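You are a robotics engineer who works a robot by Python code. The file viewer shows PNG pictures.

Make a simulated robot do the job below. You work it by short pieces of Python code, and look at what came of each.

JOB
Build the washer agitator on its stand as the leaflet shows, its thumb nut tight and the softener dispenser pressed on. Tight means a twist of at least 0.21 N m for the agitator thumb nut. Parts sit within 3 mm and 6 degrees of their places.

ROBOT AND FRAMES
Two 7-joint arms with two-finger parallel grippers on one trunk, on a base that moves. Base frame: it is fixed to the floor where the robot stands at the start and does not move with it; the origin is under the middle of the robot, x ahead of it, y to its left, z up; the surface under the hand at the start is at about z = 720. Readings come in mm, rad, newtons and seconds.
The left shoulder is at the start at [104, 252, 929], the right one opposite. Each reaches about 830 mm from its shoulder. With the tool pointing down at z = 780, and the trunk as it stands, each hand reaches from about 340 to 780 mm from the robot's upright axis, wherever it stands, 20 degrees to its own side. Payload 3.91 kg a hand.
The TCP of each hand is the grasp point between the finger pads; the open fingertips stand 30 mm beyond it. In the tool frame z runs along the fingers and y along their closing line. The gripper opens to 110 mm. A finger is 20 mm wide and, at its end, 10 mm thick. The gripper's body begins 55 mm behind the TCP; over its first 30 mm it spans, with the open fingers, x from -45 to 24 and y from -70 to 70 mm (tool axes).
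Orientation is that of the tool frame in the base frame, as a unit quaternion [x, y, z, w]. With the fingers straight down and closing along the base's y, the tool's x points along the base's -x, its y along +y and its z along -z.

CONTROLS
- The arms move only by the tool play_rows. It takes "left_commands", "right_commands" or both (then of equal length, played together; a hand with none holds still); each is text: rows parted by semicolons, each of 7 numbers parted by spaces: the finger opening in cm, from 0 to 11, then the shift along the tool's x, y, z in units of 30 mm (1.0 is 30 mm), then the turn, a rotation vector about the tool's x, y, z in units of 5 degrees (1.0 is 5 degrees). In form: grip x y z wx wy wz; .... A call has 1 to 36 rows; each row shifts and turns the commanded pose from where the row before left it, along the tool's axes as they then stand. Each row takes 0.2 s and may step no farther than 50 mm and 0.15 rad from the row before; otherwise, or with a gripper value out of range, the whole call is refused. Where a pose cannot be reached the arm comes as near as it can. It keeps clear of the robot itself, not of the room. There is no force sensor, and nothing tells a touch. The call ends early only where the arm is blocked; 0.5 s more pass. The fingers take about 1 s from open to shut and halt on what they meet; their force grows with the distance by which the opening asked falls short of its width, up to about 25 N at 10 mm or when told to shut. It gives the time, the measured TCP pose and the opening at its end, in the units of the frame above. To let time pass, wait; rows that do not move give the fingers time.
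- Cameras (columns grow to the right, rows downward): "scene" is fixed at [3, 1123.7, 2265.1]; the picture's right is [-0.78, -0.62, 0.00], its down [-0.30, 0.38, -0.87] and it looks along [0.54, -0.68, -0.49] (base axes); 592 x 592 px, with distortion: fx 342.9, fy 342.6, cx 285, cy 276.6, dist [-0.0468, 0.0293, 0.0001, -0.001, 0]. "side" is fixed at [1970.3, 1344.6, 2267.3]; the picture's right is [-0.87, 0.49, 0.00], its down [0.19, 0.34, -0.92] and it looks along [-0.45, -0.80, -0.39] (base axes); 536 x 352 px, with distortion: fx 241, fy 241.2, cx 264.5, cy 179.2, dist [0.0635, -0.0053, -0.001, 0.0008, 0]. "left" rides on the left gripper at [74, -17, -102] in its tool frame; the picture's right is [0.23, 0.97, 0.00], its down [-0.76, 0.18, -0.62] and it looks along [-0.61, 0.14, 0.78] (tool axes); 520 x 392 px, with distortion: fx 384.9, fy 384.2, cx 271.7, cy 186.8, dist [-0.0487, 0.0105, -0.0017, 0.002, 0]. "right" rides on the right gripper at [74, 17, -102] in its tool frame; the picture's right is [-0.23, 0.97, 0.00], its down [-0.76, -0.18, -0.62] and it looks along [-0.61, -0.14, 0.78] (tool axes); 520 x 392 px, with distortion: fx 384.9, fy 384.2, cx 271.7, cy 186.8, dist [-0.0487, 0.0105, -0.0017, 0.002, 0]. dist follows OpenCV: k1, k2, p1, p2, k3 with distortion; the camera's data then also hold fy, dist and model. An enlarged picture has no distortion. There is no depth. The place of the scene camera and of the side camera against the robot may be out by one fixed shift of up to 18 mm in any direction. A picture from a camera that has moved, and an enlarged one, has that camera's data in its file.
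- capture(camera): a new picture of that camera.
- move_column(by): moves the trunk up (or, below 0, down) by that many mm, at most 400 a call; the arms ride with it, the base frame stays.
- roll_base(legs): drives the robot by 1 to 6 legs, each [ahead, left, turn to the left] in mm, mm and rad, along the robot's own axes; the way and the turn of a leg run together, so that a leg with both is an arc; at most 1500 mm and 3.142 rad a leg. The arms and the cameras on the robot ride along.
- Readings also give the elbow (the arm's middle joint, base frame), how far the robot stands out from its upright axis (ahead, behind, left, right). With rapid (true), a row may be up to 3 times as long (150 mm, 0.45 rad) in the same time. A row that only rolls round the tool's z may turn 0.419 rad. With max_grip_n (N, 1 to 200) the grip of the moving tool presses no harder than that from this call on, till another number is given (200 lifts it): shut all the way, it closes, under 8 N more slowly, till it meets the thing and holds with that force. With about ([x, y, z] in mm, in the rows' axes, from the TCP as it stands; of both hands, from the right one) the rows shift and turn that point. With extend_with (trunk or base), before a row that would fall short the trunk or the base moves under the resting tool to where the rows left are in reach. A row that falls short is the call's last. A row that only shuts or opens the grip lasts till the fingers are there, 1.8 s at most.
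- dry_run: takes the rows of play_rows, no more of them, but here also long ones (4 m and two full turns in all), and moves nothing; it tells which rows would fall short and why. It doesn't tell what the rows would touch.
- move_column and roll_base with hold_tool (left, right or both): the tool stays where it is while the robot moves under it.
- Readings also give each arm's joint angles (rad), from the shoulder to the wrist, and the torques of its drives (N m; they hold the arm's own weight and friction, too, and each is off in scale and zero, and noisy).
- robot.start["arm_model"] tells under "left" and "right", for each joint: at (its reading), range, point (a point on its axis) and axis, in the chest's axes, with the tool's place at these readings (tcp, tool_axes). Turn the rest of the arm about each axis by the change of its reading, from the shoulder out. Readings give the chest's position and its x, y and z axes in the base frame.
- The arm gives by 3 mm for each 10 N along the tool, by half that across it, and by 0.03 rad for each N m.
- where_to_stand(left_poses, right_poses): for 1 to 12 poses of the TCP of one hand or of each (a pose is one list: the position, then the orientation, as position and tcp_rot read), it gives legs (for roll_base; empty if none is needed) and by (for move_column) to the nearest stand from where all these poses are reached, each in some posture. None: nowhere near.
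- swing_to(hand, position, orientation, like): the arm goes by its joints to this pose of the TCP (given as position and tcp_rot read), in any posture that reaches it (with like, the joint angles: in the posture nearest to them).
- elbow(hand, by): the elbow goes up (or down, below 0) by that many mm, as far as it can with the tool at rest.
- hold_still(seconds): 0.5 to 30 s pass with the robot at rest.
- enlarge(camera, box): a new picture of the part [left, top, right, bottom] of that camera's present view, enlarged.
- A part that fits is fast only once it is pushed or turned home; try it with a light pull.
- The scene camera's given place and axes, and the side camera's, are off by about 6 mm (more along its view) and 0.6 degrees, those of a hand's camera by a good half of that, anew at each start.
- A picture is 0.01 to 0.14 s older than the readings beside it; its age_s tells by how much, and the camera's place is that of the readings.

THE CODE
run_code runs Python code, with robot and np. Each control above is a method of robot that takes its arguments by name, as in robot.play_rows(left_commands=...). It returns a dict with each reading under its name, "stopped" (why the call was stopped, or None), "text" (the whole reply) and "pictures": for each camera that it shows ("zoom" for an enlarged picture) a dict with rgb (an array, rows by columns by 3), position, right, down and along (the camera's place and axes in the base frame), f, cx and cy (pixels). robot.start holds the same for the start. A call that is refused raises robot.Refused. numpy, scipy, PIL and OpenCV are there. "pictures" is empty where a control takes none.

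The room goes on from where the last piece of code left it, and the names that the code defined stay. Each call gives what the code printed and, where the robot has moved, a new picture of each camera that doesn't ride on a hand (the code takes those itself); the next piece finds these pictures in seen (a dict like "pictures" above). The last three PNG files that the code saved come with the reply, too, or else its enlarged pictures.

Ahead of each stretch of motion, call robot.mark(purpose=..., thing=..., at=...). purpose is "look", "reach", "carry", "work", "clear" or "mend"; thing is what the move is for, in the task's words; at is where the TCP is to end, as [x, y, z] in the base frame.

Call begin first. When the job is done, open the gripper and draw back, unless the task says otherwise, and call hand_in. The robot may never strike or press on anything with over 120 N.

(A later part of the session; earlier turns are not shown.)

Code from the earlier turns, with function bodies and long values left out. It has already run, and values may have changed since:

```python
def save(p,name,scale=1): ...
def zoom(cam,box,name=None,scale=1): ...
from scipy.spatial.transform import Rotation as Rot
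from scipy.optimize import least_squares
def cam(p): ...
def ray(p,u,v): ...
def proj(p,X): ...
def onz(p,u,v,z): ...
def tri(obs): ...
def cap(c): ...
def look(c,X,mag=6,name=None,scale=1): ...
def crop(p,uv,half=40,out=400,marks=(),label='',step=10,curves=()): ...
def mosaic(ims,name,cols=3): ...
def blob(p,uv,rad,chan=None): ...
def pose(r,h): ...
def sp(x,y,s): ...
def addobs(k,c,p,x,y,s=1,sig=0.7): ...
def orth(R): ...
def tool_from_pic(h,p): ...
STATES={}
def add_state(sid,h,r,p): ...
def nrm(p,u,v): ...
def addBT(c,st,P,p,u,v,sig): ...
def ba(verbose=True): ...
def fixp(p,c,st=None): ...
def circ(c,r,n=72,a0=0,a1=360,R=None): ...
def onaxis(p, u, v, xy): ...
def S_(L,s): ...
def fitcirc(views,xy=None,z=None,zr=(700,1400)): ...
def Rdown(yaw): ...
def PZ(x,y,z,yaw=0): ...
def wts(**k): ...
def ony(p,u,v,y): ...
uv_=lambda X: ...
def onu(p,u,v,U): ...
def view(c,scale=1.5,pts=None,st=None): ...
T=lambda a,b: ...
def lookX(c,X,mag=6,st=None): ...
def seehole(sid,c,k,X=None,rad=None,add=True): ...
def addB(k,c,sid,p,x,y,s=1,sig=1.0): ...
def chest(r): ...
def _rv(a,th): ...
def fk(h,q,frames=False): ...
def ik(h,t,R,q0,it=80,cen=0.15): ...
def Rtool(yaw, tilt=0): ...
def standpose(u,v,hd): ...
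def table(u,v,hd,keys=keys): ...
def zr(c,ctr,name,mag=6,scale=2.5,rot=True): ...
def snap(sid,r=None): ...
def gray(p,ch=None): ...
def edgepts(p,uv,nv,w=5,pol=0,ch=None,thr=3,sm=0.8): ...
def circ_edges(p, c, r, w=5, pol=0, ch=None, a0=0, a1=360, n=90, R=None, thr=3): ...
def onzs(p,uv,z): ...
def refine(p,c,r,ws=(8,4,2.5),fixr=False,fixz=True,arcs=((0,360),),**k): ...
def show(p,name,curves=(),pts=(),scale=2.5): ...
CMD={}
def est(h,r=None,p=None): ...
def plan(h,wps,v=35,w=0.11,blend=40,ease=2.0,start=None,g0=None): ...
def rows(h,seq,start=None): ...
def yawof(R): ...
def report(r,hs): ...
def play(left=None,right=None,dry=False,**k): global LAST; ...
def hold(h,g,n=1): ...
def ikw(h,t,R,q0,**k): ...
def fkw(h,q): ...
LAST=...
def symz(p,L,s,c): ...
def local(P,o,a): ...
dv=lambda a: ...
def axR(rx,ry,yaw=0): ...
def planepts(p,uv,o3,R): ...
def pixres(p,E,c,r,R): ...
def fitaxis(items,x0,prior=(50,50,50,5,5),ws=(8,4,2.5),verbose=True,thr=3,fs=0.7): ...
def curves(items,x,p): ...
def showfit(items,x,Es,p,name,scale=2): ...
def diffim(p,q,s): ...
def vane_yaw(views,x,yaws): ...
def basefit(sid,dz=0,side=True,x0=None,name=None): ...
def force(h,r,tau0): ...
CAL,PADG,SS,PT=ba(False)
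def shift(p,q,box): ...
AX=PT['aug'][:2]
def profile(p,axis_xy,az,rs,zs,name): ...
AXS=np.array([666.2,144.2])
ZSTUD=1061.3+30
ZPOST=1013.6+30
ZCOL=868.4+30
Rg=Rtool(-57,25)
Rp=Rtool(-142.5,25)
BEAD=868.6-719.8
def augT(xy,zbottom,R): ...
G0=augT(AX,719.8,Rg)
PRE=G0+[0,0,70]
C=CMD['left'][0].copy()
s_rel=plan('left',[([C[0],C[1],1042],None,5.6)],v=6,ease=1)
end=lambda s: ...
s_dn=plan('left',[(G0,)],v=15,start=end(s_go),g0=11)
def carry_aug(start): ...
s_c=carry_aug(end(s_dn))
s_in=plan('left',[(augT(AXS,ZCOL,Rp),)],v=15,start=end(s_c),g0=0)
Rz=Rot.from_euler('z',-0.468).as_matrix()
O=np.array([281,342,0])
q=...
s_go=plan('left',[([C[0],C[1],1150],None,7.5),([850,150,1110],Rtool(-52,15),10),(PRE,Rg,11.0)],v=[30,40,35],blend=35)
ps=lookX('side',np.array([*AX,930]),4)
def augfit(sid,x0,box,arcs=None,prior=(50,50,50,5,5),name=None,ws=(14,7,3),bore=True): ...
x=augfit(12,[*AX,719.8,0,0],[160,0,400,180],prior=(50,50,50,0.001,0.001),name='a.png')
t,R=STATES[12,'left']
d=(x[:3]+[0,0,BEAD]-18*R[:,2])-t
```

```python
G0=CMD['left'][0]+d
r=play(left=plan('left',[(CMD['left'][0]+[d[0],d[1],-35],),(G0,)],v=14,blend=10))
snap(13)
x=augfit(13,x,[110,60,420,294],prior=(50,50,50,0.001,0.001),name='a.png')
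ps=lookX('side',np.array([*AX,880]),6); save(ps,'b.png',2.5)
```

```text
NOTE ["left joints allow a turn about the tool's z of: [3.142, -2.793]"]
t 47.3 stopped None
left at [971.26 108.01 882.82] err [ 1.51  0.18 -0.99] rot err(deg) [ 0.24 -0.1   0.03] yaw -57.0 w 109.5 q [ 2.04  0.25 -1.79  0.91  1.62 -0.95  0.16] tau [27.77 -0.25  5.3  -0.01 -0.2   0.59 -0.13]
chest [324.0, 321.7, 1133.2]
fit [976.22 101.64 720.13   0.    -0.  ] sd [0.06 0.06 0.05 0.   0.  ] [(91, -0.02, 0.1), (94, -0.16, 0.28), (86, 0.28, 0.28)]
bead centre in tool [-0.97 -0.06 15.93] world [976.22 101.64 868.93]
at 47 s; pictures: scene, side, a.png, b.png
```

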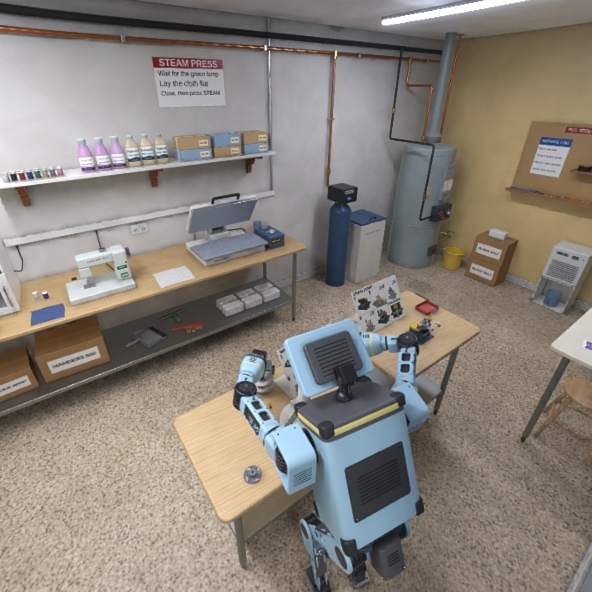

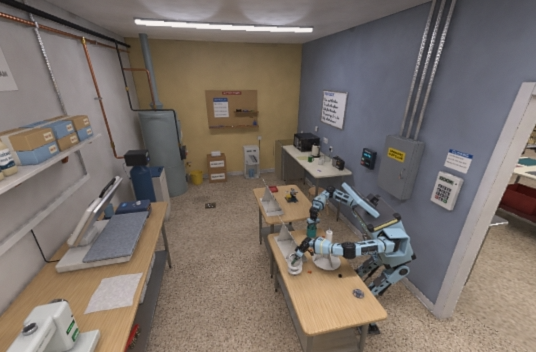

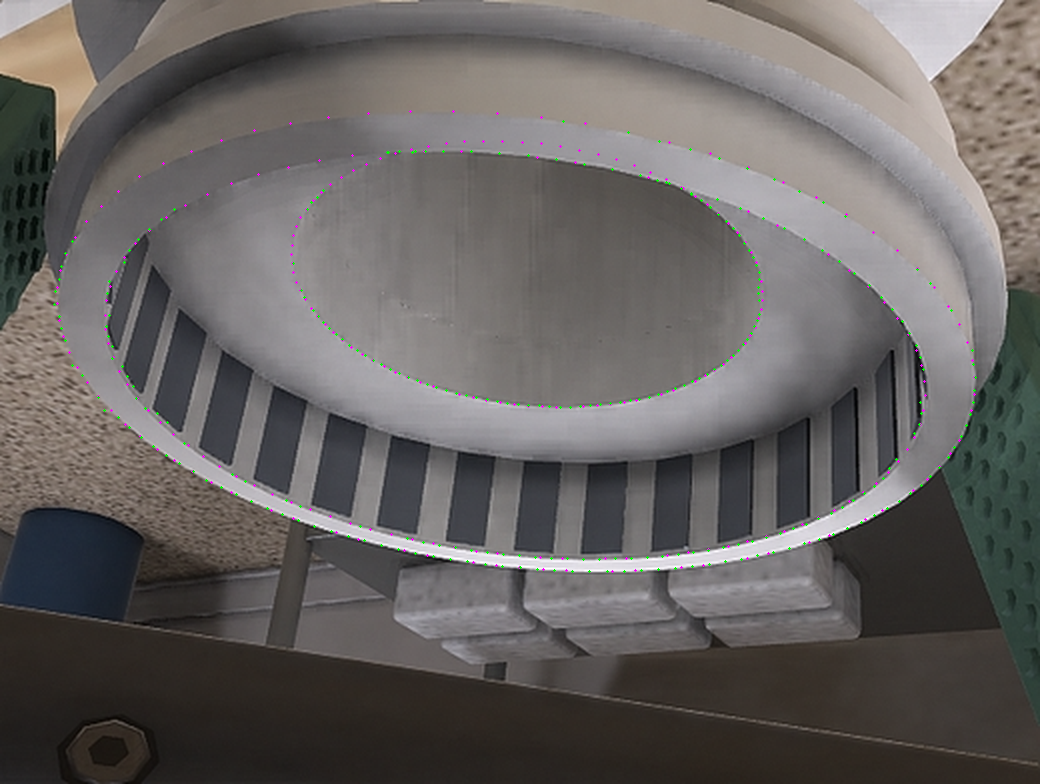

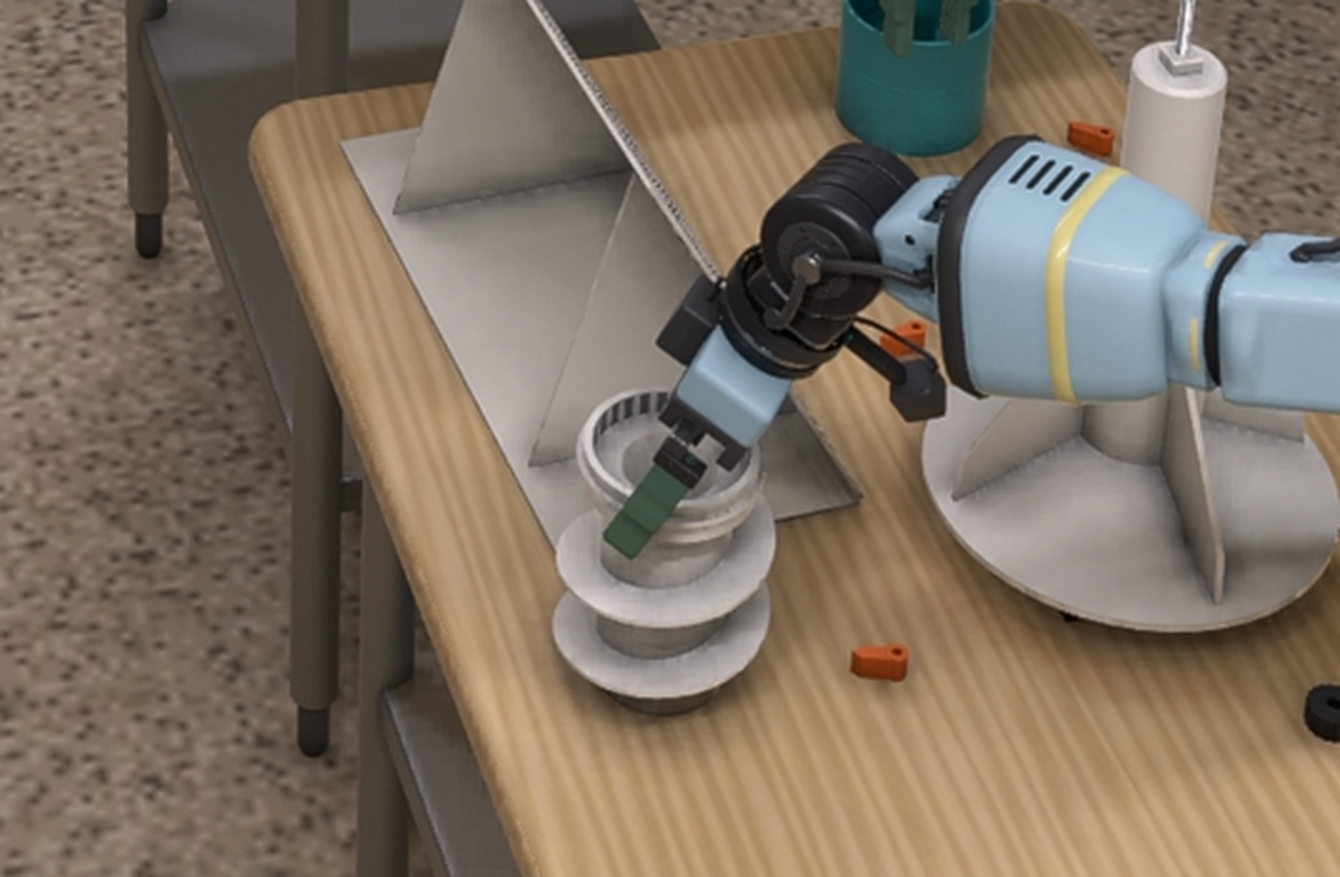

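```python
TAU0=np.array(LAST['left_joint torques'])
robot.mark(purpose='carry',thing='auger',at=[float(a) for a in augT(AXS,ZCOL,Rp)])
r=play(left=hold('left',0.0,4)+plan('left',[(CMD['left'][0]+[0,0,14],)],v=6,ease=1,g0=0))
print(force('left',r,TAU0)[:2])
snap(14)
t,R=STATES[14,'left']
x14=augfit(14,np.r_[t+R@np.array([-0.97,-0.06,15.93])-[0,0,BEAD],0,0],[110,60,420,294],name='a.png')
```

```text
NOTE ["left joints allow a turn about the tool's z of: [3.142, -2.793]"]
t 49.4 stopped None
left at [971.44 107.56 896.43] err [ 1.69 -0.27 -1.37] rot err(deg) [ 0.24 -0.1   0.03] yaw -57.0 w 101.9 q [ 2.05  0.25 -1.78  0.92  1.62 -0.98  0.17] tau [29.69  0.26  6.31 -0.21 -0.11  0.77 -0.17]
chest [324.2, 321.7, 1133.2]
(array([-0.39,  1.07,  3.36]), np.float64(2.9831627010803388))
fit [975.39 100.64 733.49   0.02   0.13] sd [0.2  0.19 0.07 0.06 0.06] [(85, -0.02, 0.09), (94, -0.17, 0.28), (73, 0.26, 0.27)]
bead centre in tool [-0.71 -0.05 15.99] world [975.72 100.58 882.29]
at 49 s; pictures: scene, side, a.png
```

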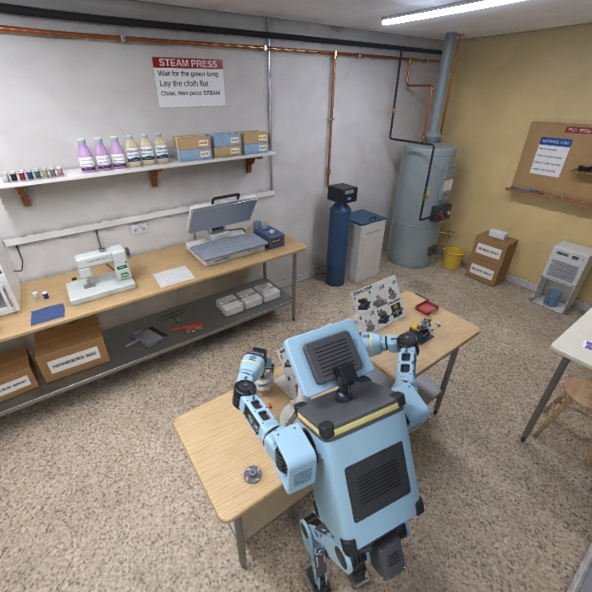

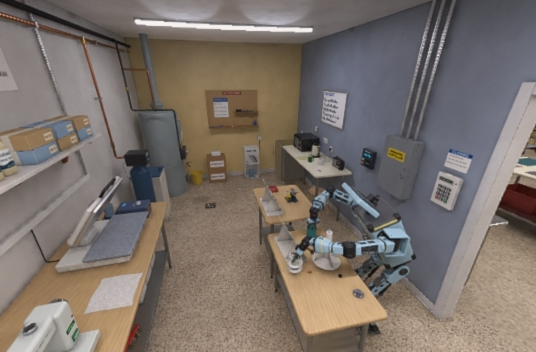

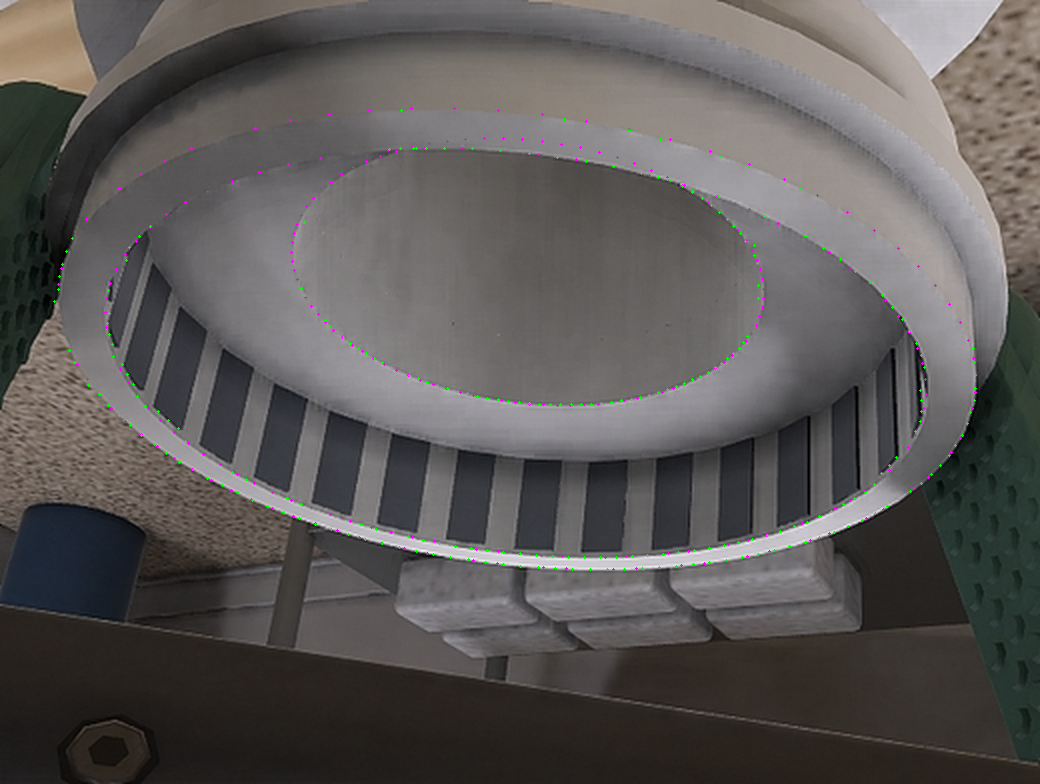

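```python
AIN=np.array([-0.71,-0.05,15.99])
def augT(xy,zbottom,R): return np.array([xy[0],xy[1],zbottom+BEAD])-R@AIN
s0=CMD['left']
sl=plan('left',[(s0[0]+[-5,5,80],Rg),(augT([925,135],965,Rtool(-70,25)),Rtool(-70,25)),(augT([800,160],1114,Rtool(-112,25)),Rtool(-112,25)),(augT(AXS,1116,Rp),Rp),(augT(AXS,1056,Rp),Rp)],v=[18,28,28,20,12],w=0.09,blend=50,ease=3)
# closest approach of the auger's foot to the stud while outside the bore
for t,R,g in sl[14:]:
    b=t+R@AIN-[0,0,BEAD]; print(round(np.linalg.norm(b[:2]-AXS)),round(b[2]),end=' | ')
r=play(left=sl)
snap(15)
t,R=STATES[15,'left']
x15=augfit(15,np.r_[t+R@AIN-[0,0,BEAD],0,0],[110,60,420,294],name='a.png')
ps=lookX('side',np.array([*AXS,1080]),6); save(ps,'b.png',2.5)
pc=lookX('scene',np.array([*AXS,1120]),6); save(pc,'c.png',1.7)
```

```text
213 1020 | 198 1037 | 183 1055 | 168 1073 | 153 1089 | 136 1101 | 117 1110 | 98 1114 | 78 1115 | 58 1115 | 38 1115 | 19 1115 | 6 1107 | 1 1097 | 0 1085 | 0 1073 | 0 1064 | 0 1058 | 0 1056 | NOTE ["left joints allow a turn about the tool's z of: [2.443, -4.014]"]
t 56.3 stopped None
left at [ 672.45  147.08 1219.96] err [ 0.35 -1.59  0.97] rot err(deg) [-0.13 -0.17 -0.06] yaw -142.6 w 101.9 q [ 2.46  0.33 -1.3   1.46  2.23 -1.66 -0.68] tau [21.4   0.96  6.44 -0.94  0.43  0.64 -0.14]
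chest [323.4, 321.9, 1133.3]
fit [ 666.81  141.46 1056.01   -0.08   -0.06] sd [0.16 0.17 0.05 0.05 0.05] [(103, 0.05, 0.11), (114, -0.26, 0.29), (96, 0.3, 0.3)]
bead centre in tool [-0.74  0.01 16.02] world [ 666.64  141.68 1204.81]
at 56 s; pictures: scene, side, a.png, b.png, c.png
```

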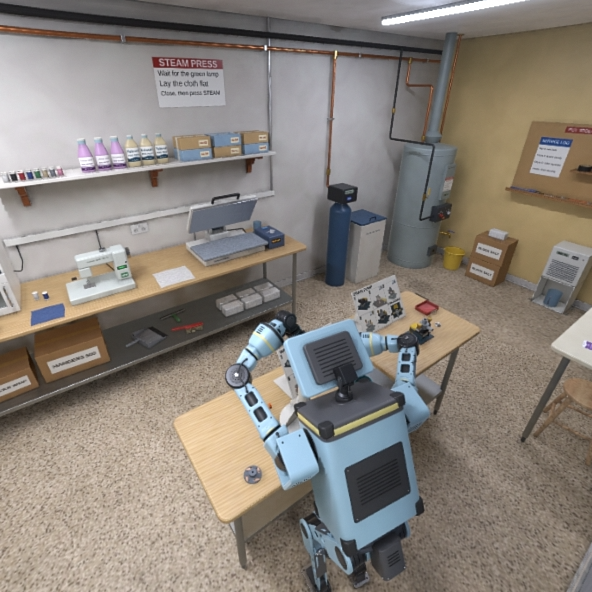

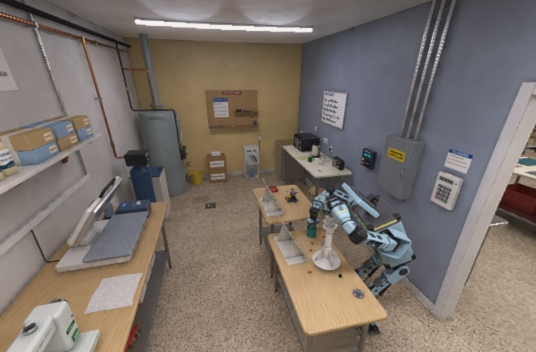

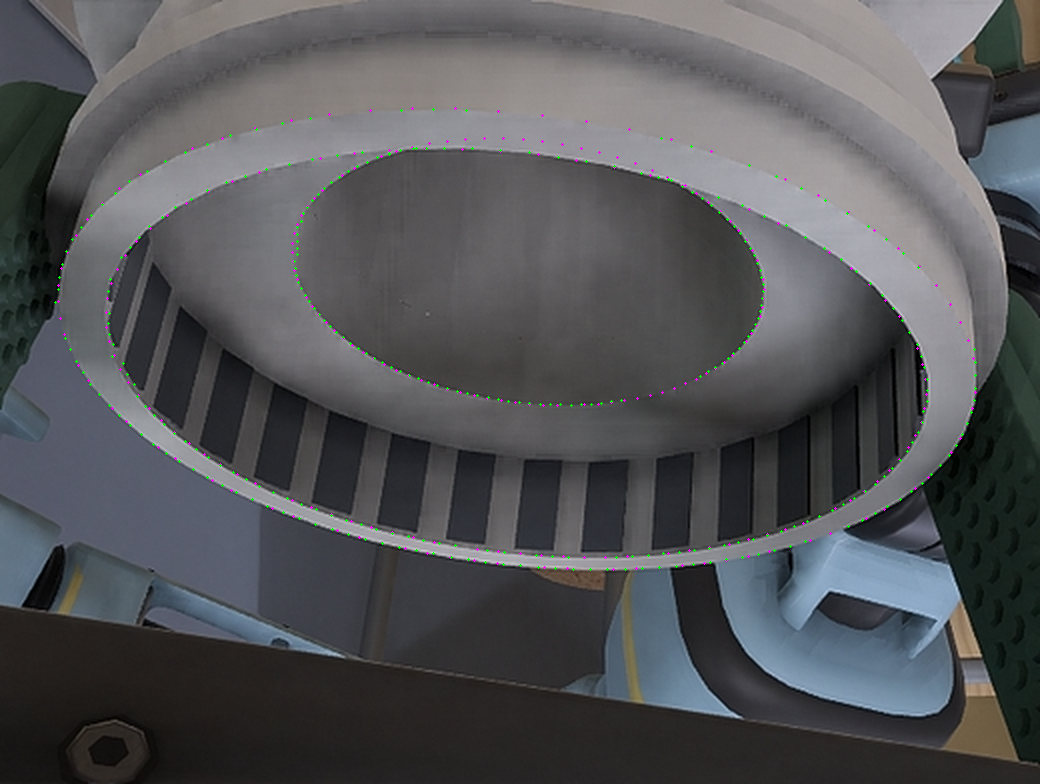

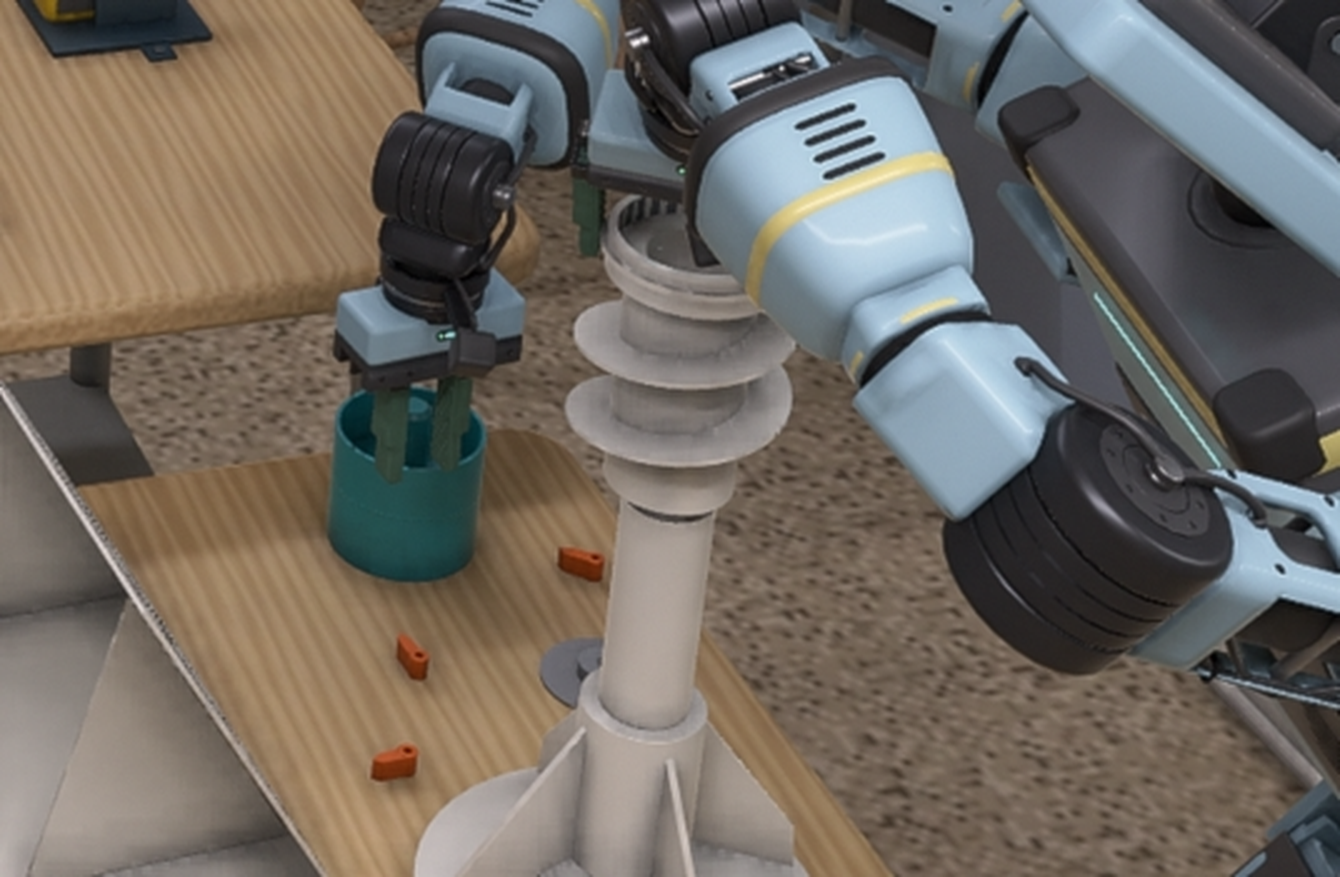

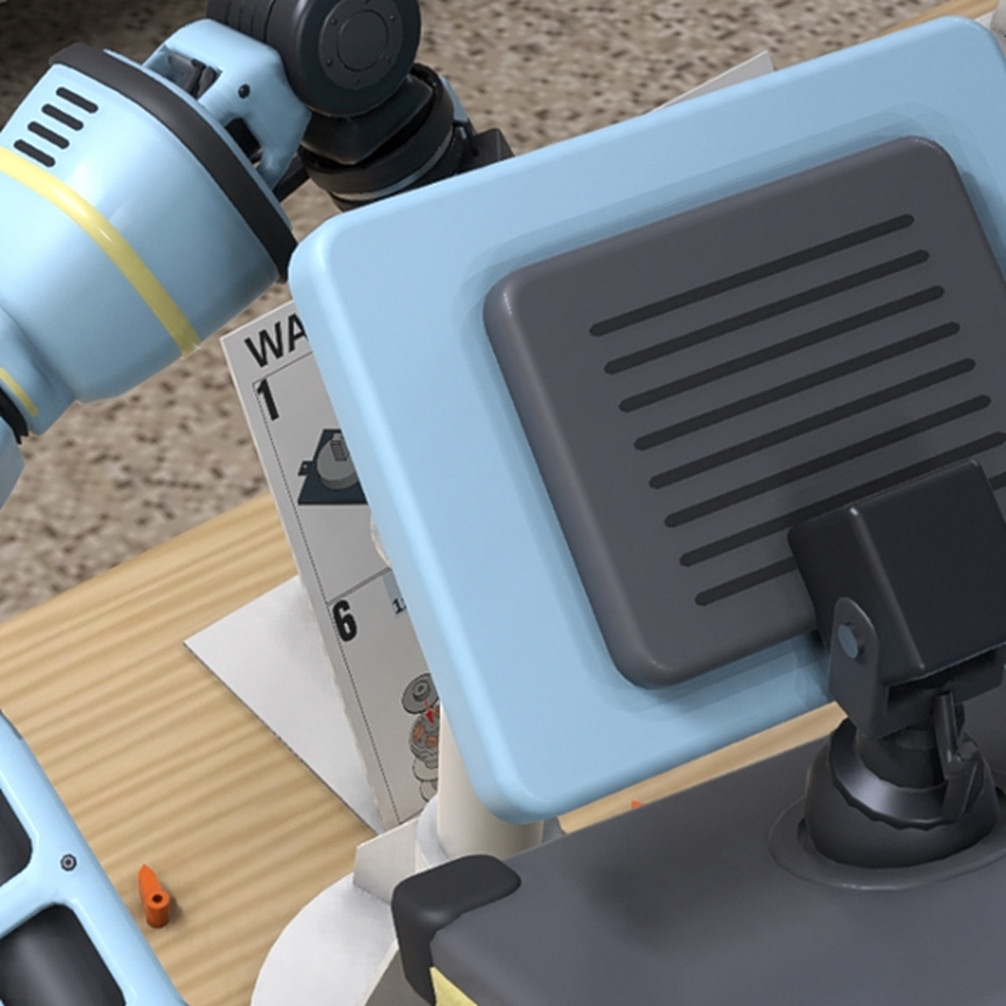

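```python
def silh(p,xy,r,z0,z1,w=3,ch=(0.3,0.3,0.4),sides=(-1,1)):
    o=np.array(p['position']); d=np.array(xy)-o[:2]; d/=np.linalg.norm(d); n=np.array([-d[1],d[0]]); out=[]; Es=[]
    for s in sides:
        zs=np.linspace(z0,z1,12); P=np.c_[np.tile(np.array(xy)+s*r*n,(12,1)),zs]; uv=proj(p,P); t=uv[-1]-uv[0]; t/=np.linalg.norm(t); nv=np.tile([t[1],-t[0]],(12,1))
        E,_=edgepts(p,uv,nv,w,0,list(ch),2); Es.append(E)
        L=[]
        for u,v in E:
            oo,dd=ray(p,u,v); k=((np.array(xy)-oo[:2])@d)/(dd[:2]@d); L.append((oo[:2]+k*dd[:2]-xy)@n)
        out.append(np.median(L) if L else np.nan)
    return np.array(out),n,Es
o1,n,E1=silh(ps,AXS,25.9,975,1030); o2,n,E2=silh(ps,AXS,36,1058,1076,4)
print('post',o1,o1.mean(),'auger',o2,o2.mean(),'n',n)
crop(ps,proj(ps,[[*AXS,1040]])[0],45,810,[],'',10,E1+E2).save('a.png')
print('pred',(x15[:2]-AXS)@n, STATES[15,'left'][0],est('left')[0])
```

```text
post [-26.    26.24] 0.11928649365037103 auger [-34.9   38.28] 1.6947180981807364 n [ 0.68 -0.74]
pred 2.4255003954866075 [ 672.49  146.26 1219.03] [ 672.45  147.08 1219.96]
at 56 s; pictures: a.png
```

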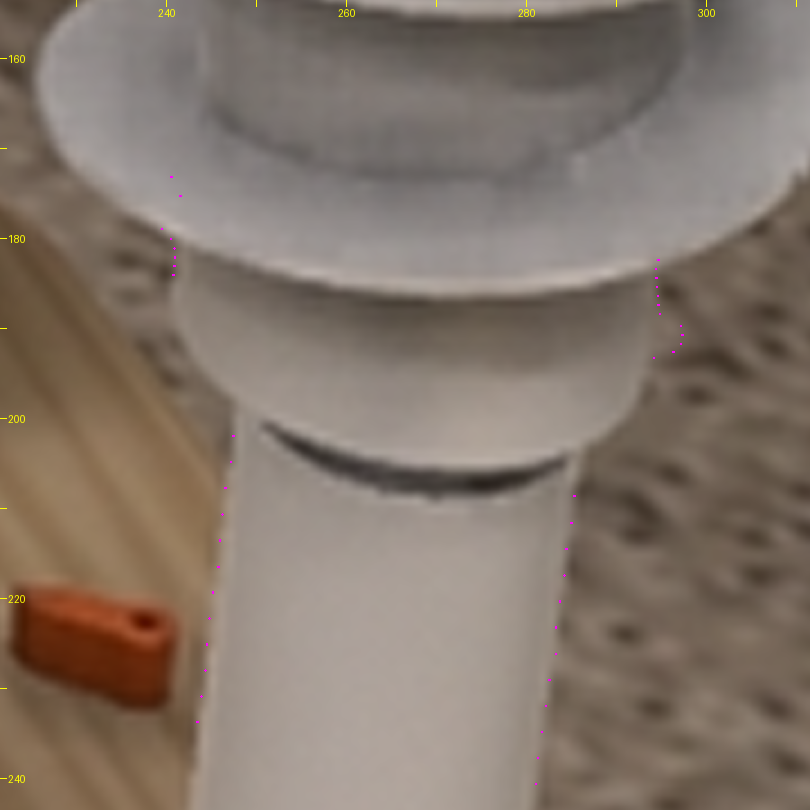

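```python
TAU0=np.array(LAST['left_joint torques'])
C=CMD['left'][0]+[-0.6,2.0,0]
r=play(left=plan('left',[(C-[0,0,8],),(C-[0,0,24],)],v=5,blend=3,ease=1))
F=force('left',r,TAU0); print(F[:2]); e=est('left')[0]-CMD['left'][0]
if e[2]<3 and F[1]>-5:
    r=play(left=plan('left',[(C-[0,0,1056-ZCOL-8],)],v=14,ease=2)); print(force('left',r,TAU0)[:2])
snap(16)
t,R=STATES[16,'left']
x16=augfit(16,np.r_[t+R@AIN-[0,0,BEAD],0,0],[110,60,420,294],name='a.png')
ps=lookX('side',np.array([*AXS,980]),6); save(ps,'b.png',2.5)
```

```text
NOTE ["left joints allow a turn about the tool's z of: [2.443, -4.014]"]
t 58.0 stopped None
left at [ 671.82  150.17 1196.7 ] err [ 0.32 -0.5   1.71] rot err(deg) [-0.2   0.04 -0.08] yaw -142.6 w 101.9 q [ 2.42  0.35 -1.3   1.53  2.2  -1.62 -0.67] tau [21.81  0.48  6.6  -0.72  0.68  0.39 -0.1 ]
chest [323.4, 321.8, 1133.3]
(array([-1.31,  0.53,  0.4 ]), np.float64(0.47379068280683245))
NOTE ["left joints allow a turn about the tool's z of: [2.443, -4.189]"]
t 60.4 stopped None
left at [ 671.94  149.61 1070.61] err [ 0.44 -1.06  1.22] rot err(deg) [ 0.05  0.25 -0.26] yaw -142.8 w 101.9 q [ 2.23  0.43 -1.42  1.75  2.04 -1.41 -0.67] tau [22.58  0.23  7.19 -0.36  0.24  0.34 -0.13]
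chest [322.7, 320.7, 1132.0]
(array([-1.74,  0.59,  2.35]), np.float64(2.1156693807429714))
fit [664.6  143.68 907.44  -0.25   0.75] sd [0.16 0.17 0.05 0.05 0.05] [(111, 0.07, 0.1), (114, -0.29, 0.31), (100, 0.32, 0.34)]
bead centre in tool [-0.72 -0.01 16.01] world [ 666.56  144.33 1056.23]
at 60 s; pictures: scene, side, a.png, b.png
```

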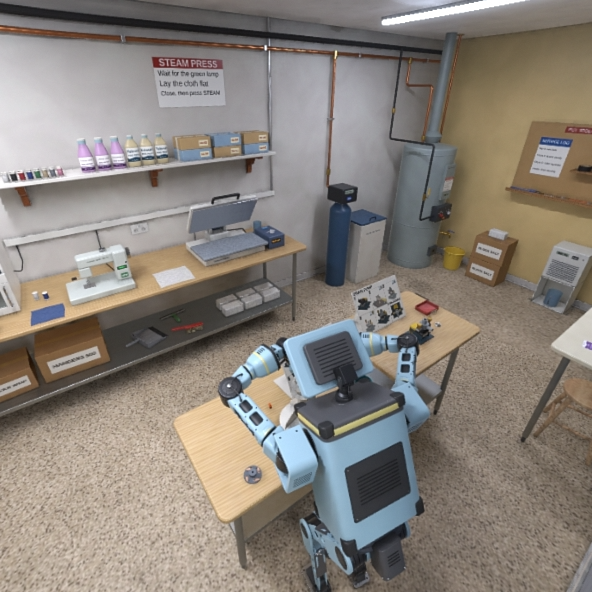

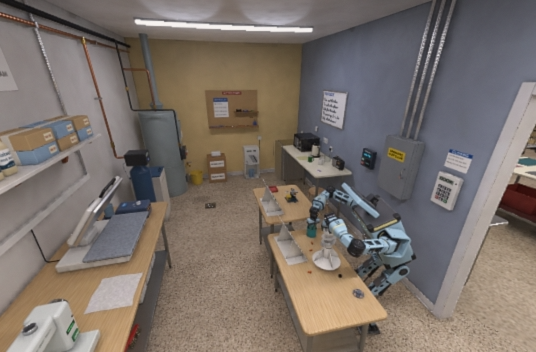

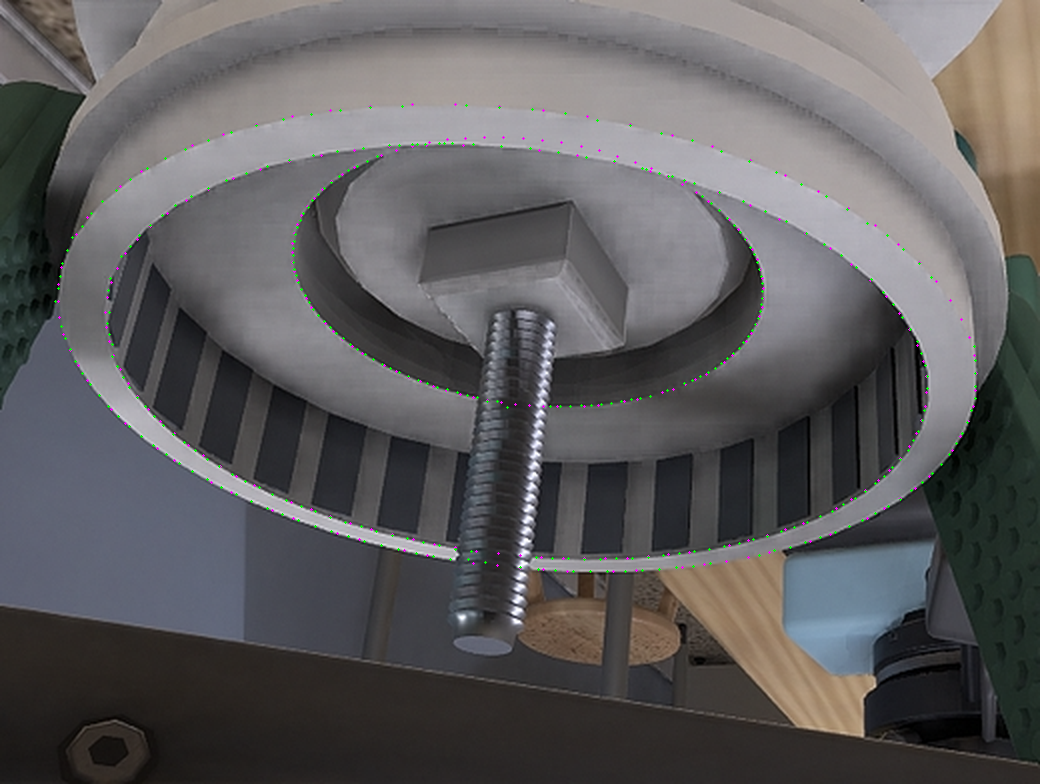

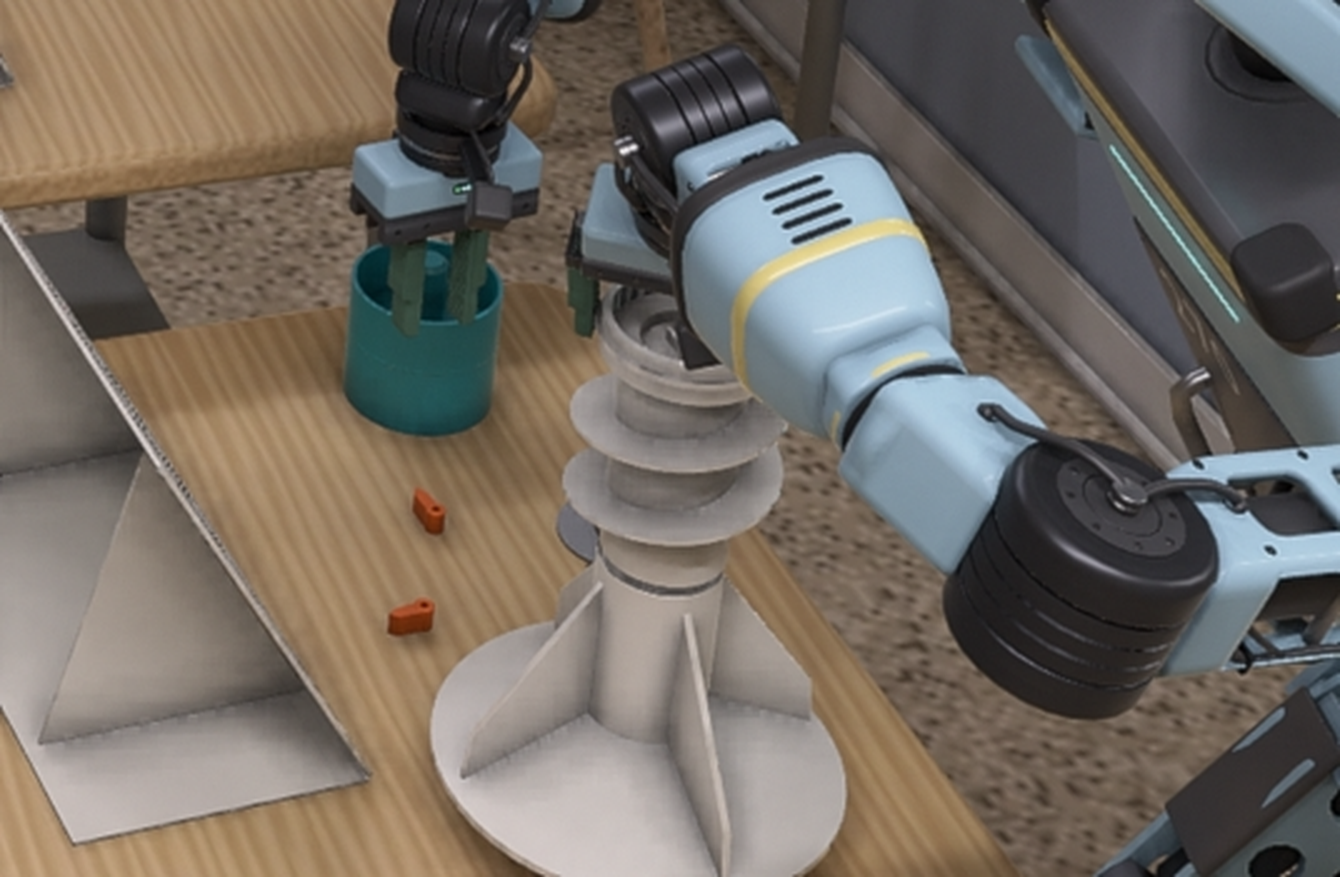

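```python
TAU0=np.array(LAST['left_joint torques'])
r=play(left=plan('left',[(CMD['left'][0]+[-0.2,0.2,-13],)],v=4,ease=1)); print(force('left',r,TAU0)[:2])
snap(17)
t,R=STATES[17,'left']
x17=augfit(17,np.r_[AXS,ZCOL+0.5,0,0],[110,60,420,294],name='a.png')
p17=fixp(zoom('left',[190,90,340,270]),'left',STATES[17,'left']); save(p17,'b.png',2.5)
```

```text
NOTE ["left joints allow a turn about the tool's z of: [2.443, -4.189]"]
t 61.7 stopped None
left at [ 671.12  150.26 1063.84] err [-0.18 -0.61  7.45] rot err(deg) [-0.27  0.16 -0.16] yaw -142.7 w 101.9 q [ 2.23  0.44 -1.44  1.75  2.04 -1.39 -0.68] tau [15.54  0.88  2.74  0.56 -1.16 -0.58 -0.17]
chest [322.3, 320.9, 1129.4]
(array([  1.76,   0.48, -15.24]), np.float64(-15.185683186855522))
fit [664.08 144.92 899.88  -0.24   0.51] sd [0.16 0.17 0.05 0.05 0.05] [(108, 0.06, 0.1), (112, -0.27, 0.29), (100, 0.3, 0.31)]
bead centre in tool [-0.73  0.   16.  ] world [ 665.41  145.54 1048.67]
at 62 s; pictures: scene, side, a.png, b.png
```

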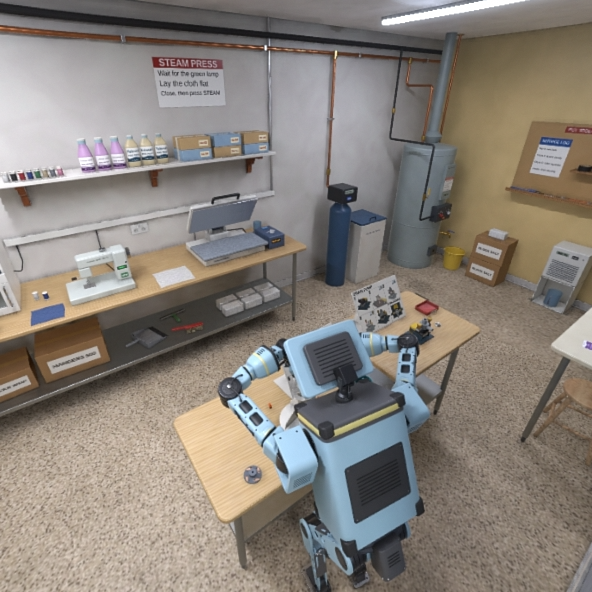

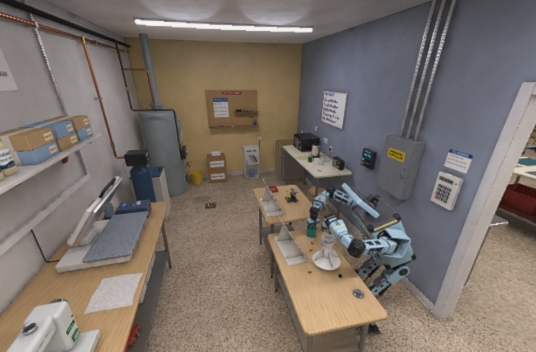

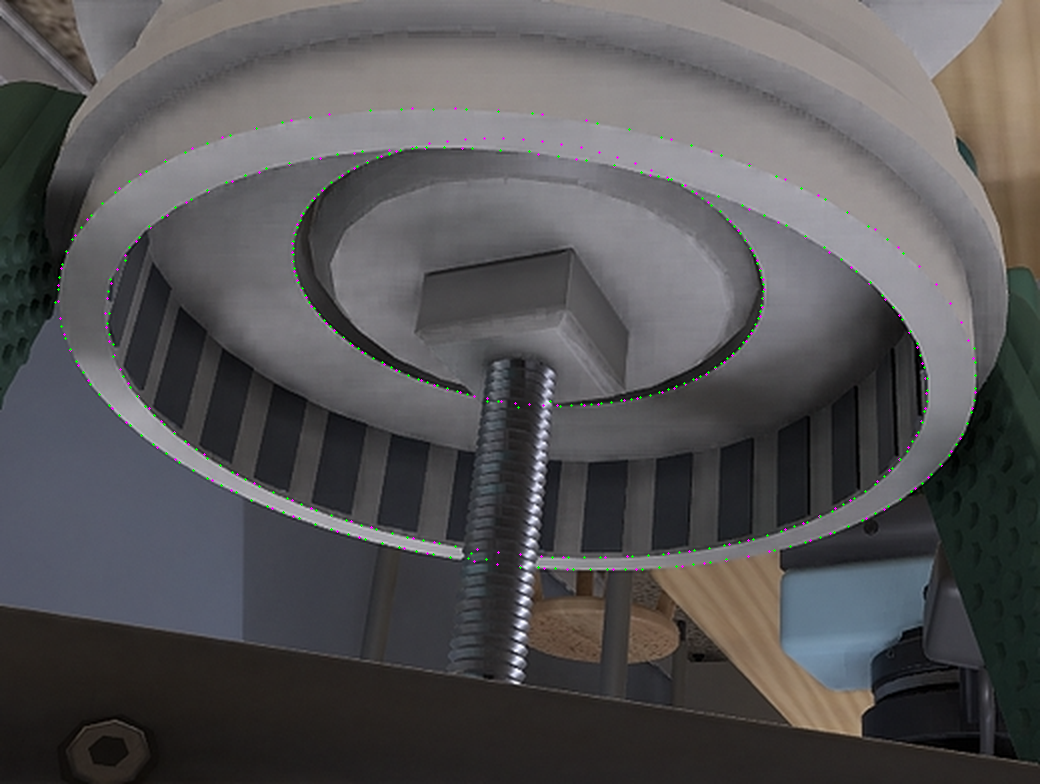

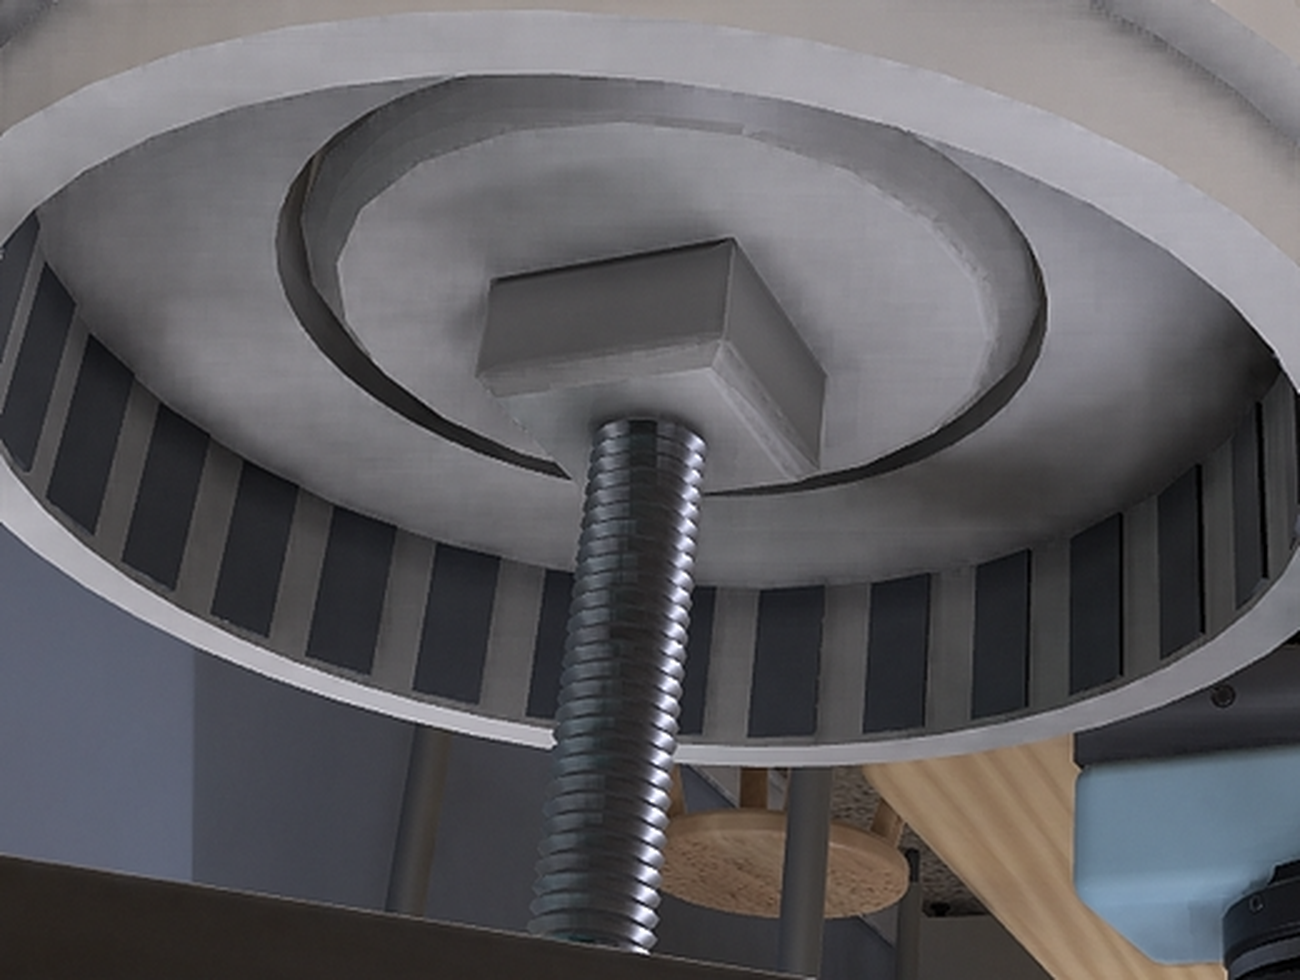

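```python
def fitkey(p,obs,x0):
    # obs: list of (corner index, dz, u, v)
    def f(x):
        out=[]
        for k,dz,u,v in obs:
            a=np.radians(x[3]+45+90*k); out+=list(proj(p,[x[0]+12.73*np.cos(a),x[1]+12.73*np.sin(a),x[2]+dz])[0]-[u,v])
        return out
    s=least_squares(f,x0); return s.x,np.round(s.fun,1)
for k in range(4):
    a=np.radians(-16.8+45+90*k); print(k,(proj(p17,[AXS[0]+12.73*np.cos(a),AXS[1]+12.73*np.sin(a),ZPOST])[0]+0.5)*2.5)
xk,res=fitkey(p17,[(1,0,*sp(492,279,2.5)),(0,0,*sp(734,239,2.5)),(3,0,*sp(826,375,2.5))],[*AXS,ZPOST,-16.8]); print(xk,res)
Ra=axR(x17[3],x17[4]); print('floor centre',x17[:3]+Ra[:,2]*143.9)
print('post top',fitcirc([(p17,S_([(337,262),(358,208),(420,160),(510,132),(625,124),(745,134),(990,320),(347,325)],2.5))],xy=xk[:2],zr=(1000,1070)))
```

```text
0 [750.71 223.73]
1 [508.25 266.13]
2 [620.71 397.02]
3 [845.29 365.  ]
[ 664.19  143.68 1043.67  -17.26] [ 0.4 -0.3 -0.4 -0.3  0.1  0.7]
floor centre [ 665.36  145.52 1043.77]
post top (array([ 664.19,  143.68, 1043.65]), 23.3, 0.73)
at 62 s; pictures: none, as the robot has not moved
```

```python
C=CMD['left'][0].copy(); R1=Rtool(-130,5); UP=np.array([C[0]+5,C[1]+25,1140])
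robot.mark(purpose='clear',thing='auger',at=[float(a) for a in UP])
s1=plan('left',[(C+[0,0,6.5],None,0.0)],v=6,ease=0.5)
s1=[(t,R,9.0) for t,R,g in s1]; s1+= [(s1[-1][0],s1[-1][1],11.0)]*2
s2=plan('left',[(C+[0,0,45],None,11.0),(UP,R1,9.0)],v=22,blend=15,start=end(s1),g0=11)
r=play(left=s1+s2)
snap(18)
mosaic([view('left',1.5,{'stud':[*AXS,ZSTUD],'post':[*AXS,ZPOST]}),view('right',1.5,PT)],'a.png',2)
```

```text
NOTE ["left joints allow a turn about the tool's z of: [2.618, -3.665]"]
t 65.0 stopped None
left at [ 677.12  176.7  1140.39] err [0.81 0.83 0.39] rot err(deg) [ 0.33 -0.04 -0.06] yaw -130.1 w 90.0 q [ 2.51  0.35 -1.49  1.69  2.06 -1.67 -0.4 ] tau [19.33  0.58  6.32 -1.14  0.07  0.28 -0.11]
chest [322.4, 321.6, 1132.1]
at 65 s; pictures: scene, side, a.png
```

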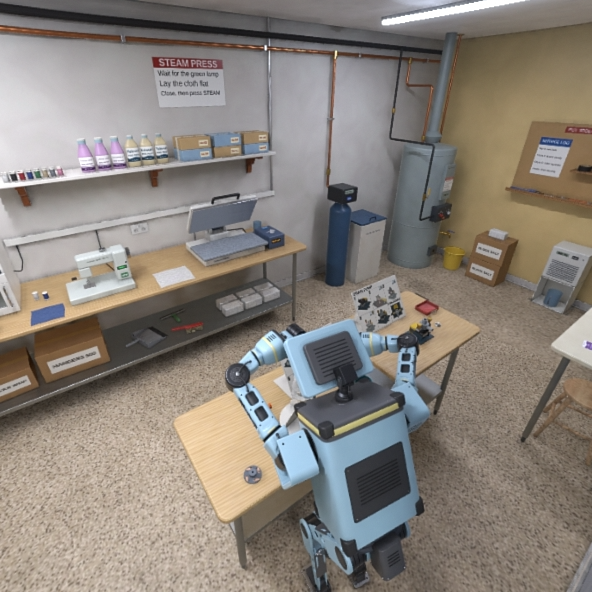

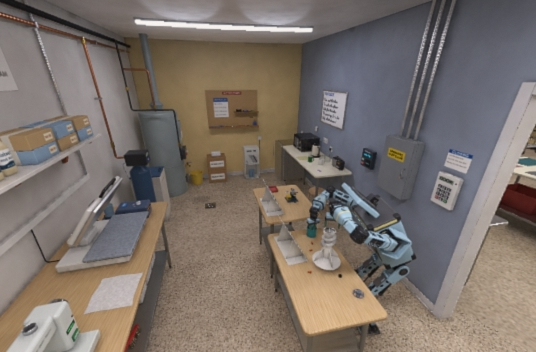

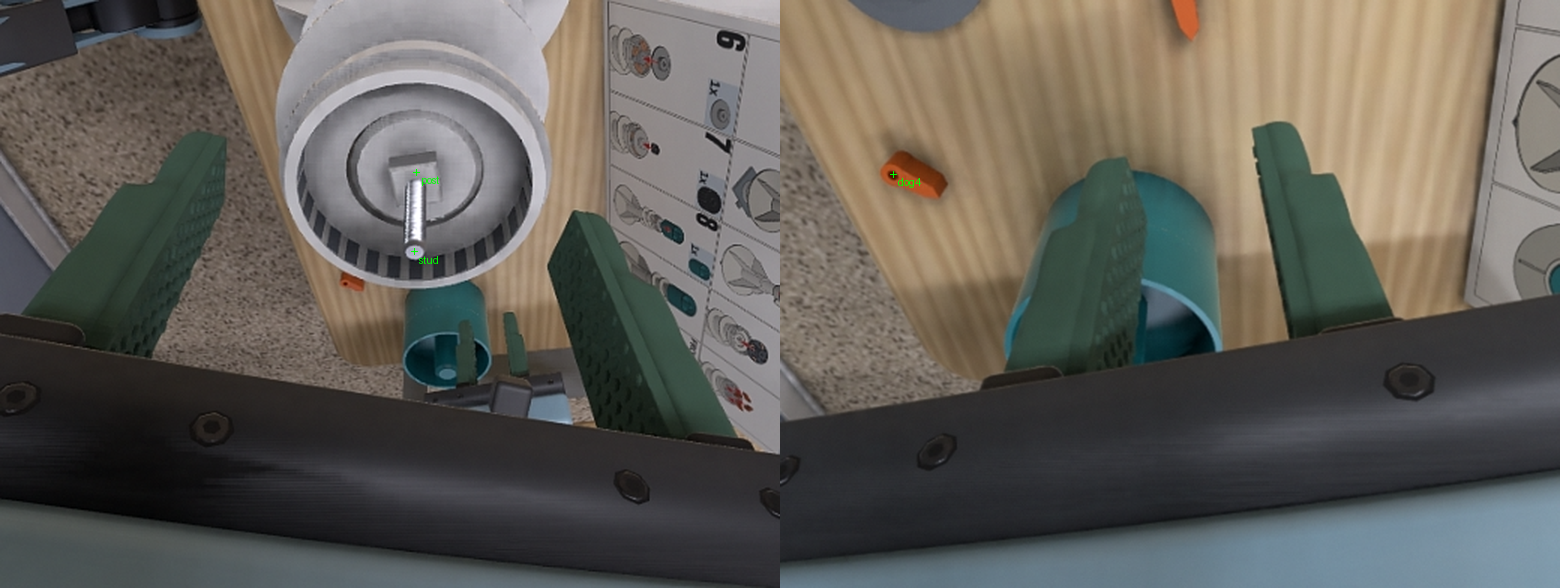

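```python
x18=augfit(18,np.r_[AXS,899.0,0,0],[150,30,400,218],name='a.png')
Ra=axR(x18[3],x18[4]); RIM18=x18[:3]+Ra[:,2]*158.9; print('rim',RIM18,'floor',x18[:3]+Ra[:,2]*143.9)
p18=lookX('left',np.array([*AXS,1062]),3.6,STATES[18,'left']); save(p18,'b.png',2.5)
```

```text
fit [664.51 144.15 899.14   0.03   0.13] sd [0.29 0.33 0.13 0.1  0.11] [(118, 0.06, 0.12), (119, -0.28, 0.3), (115, 0.25, 0.25)]
bead centre in tool [-25.38  10.85  94.44] world [ 664.85  144.07 1047.94]
rim [ 664.88  144.07 1058.04] floor [ 664.84  144.07 1043.04]
at 65 s; pictures: a.png, b.png
```

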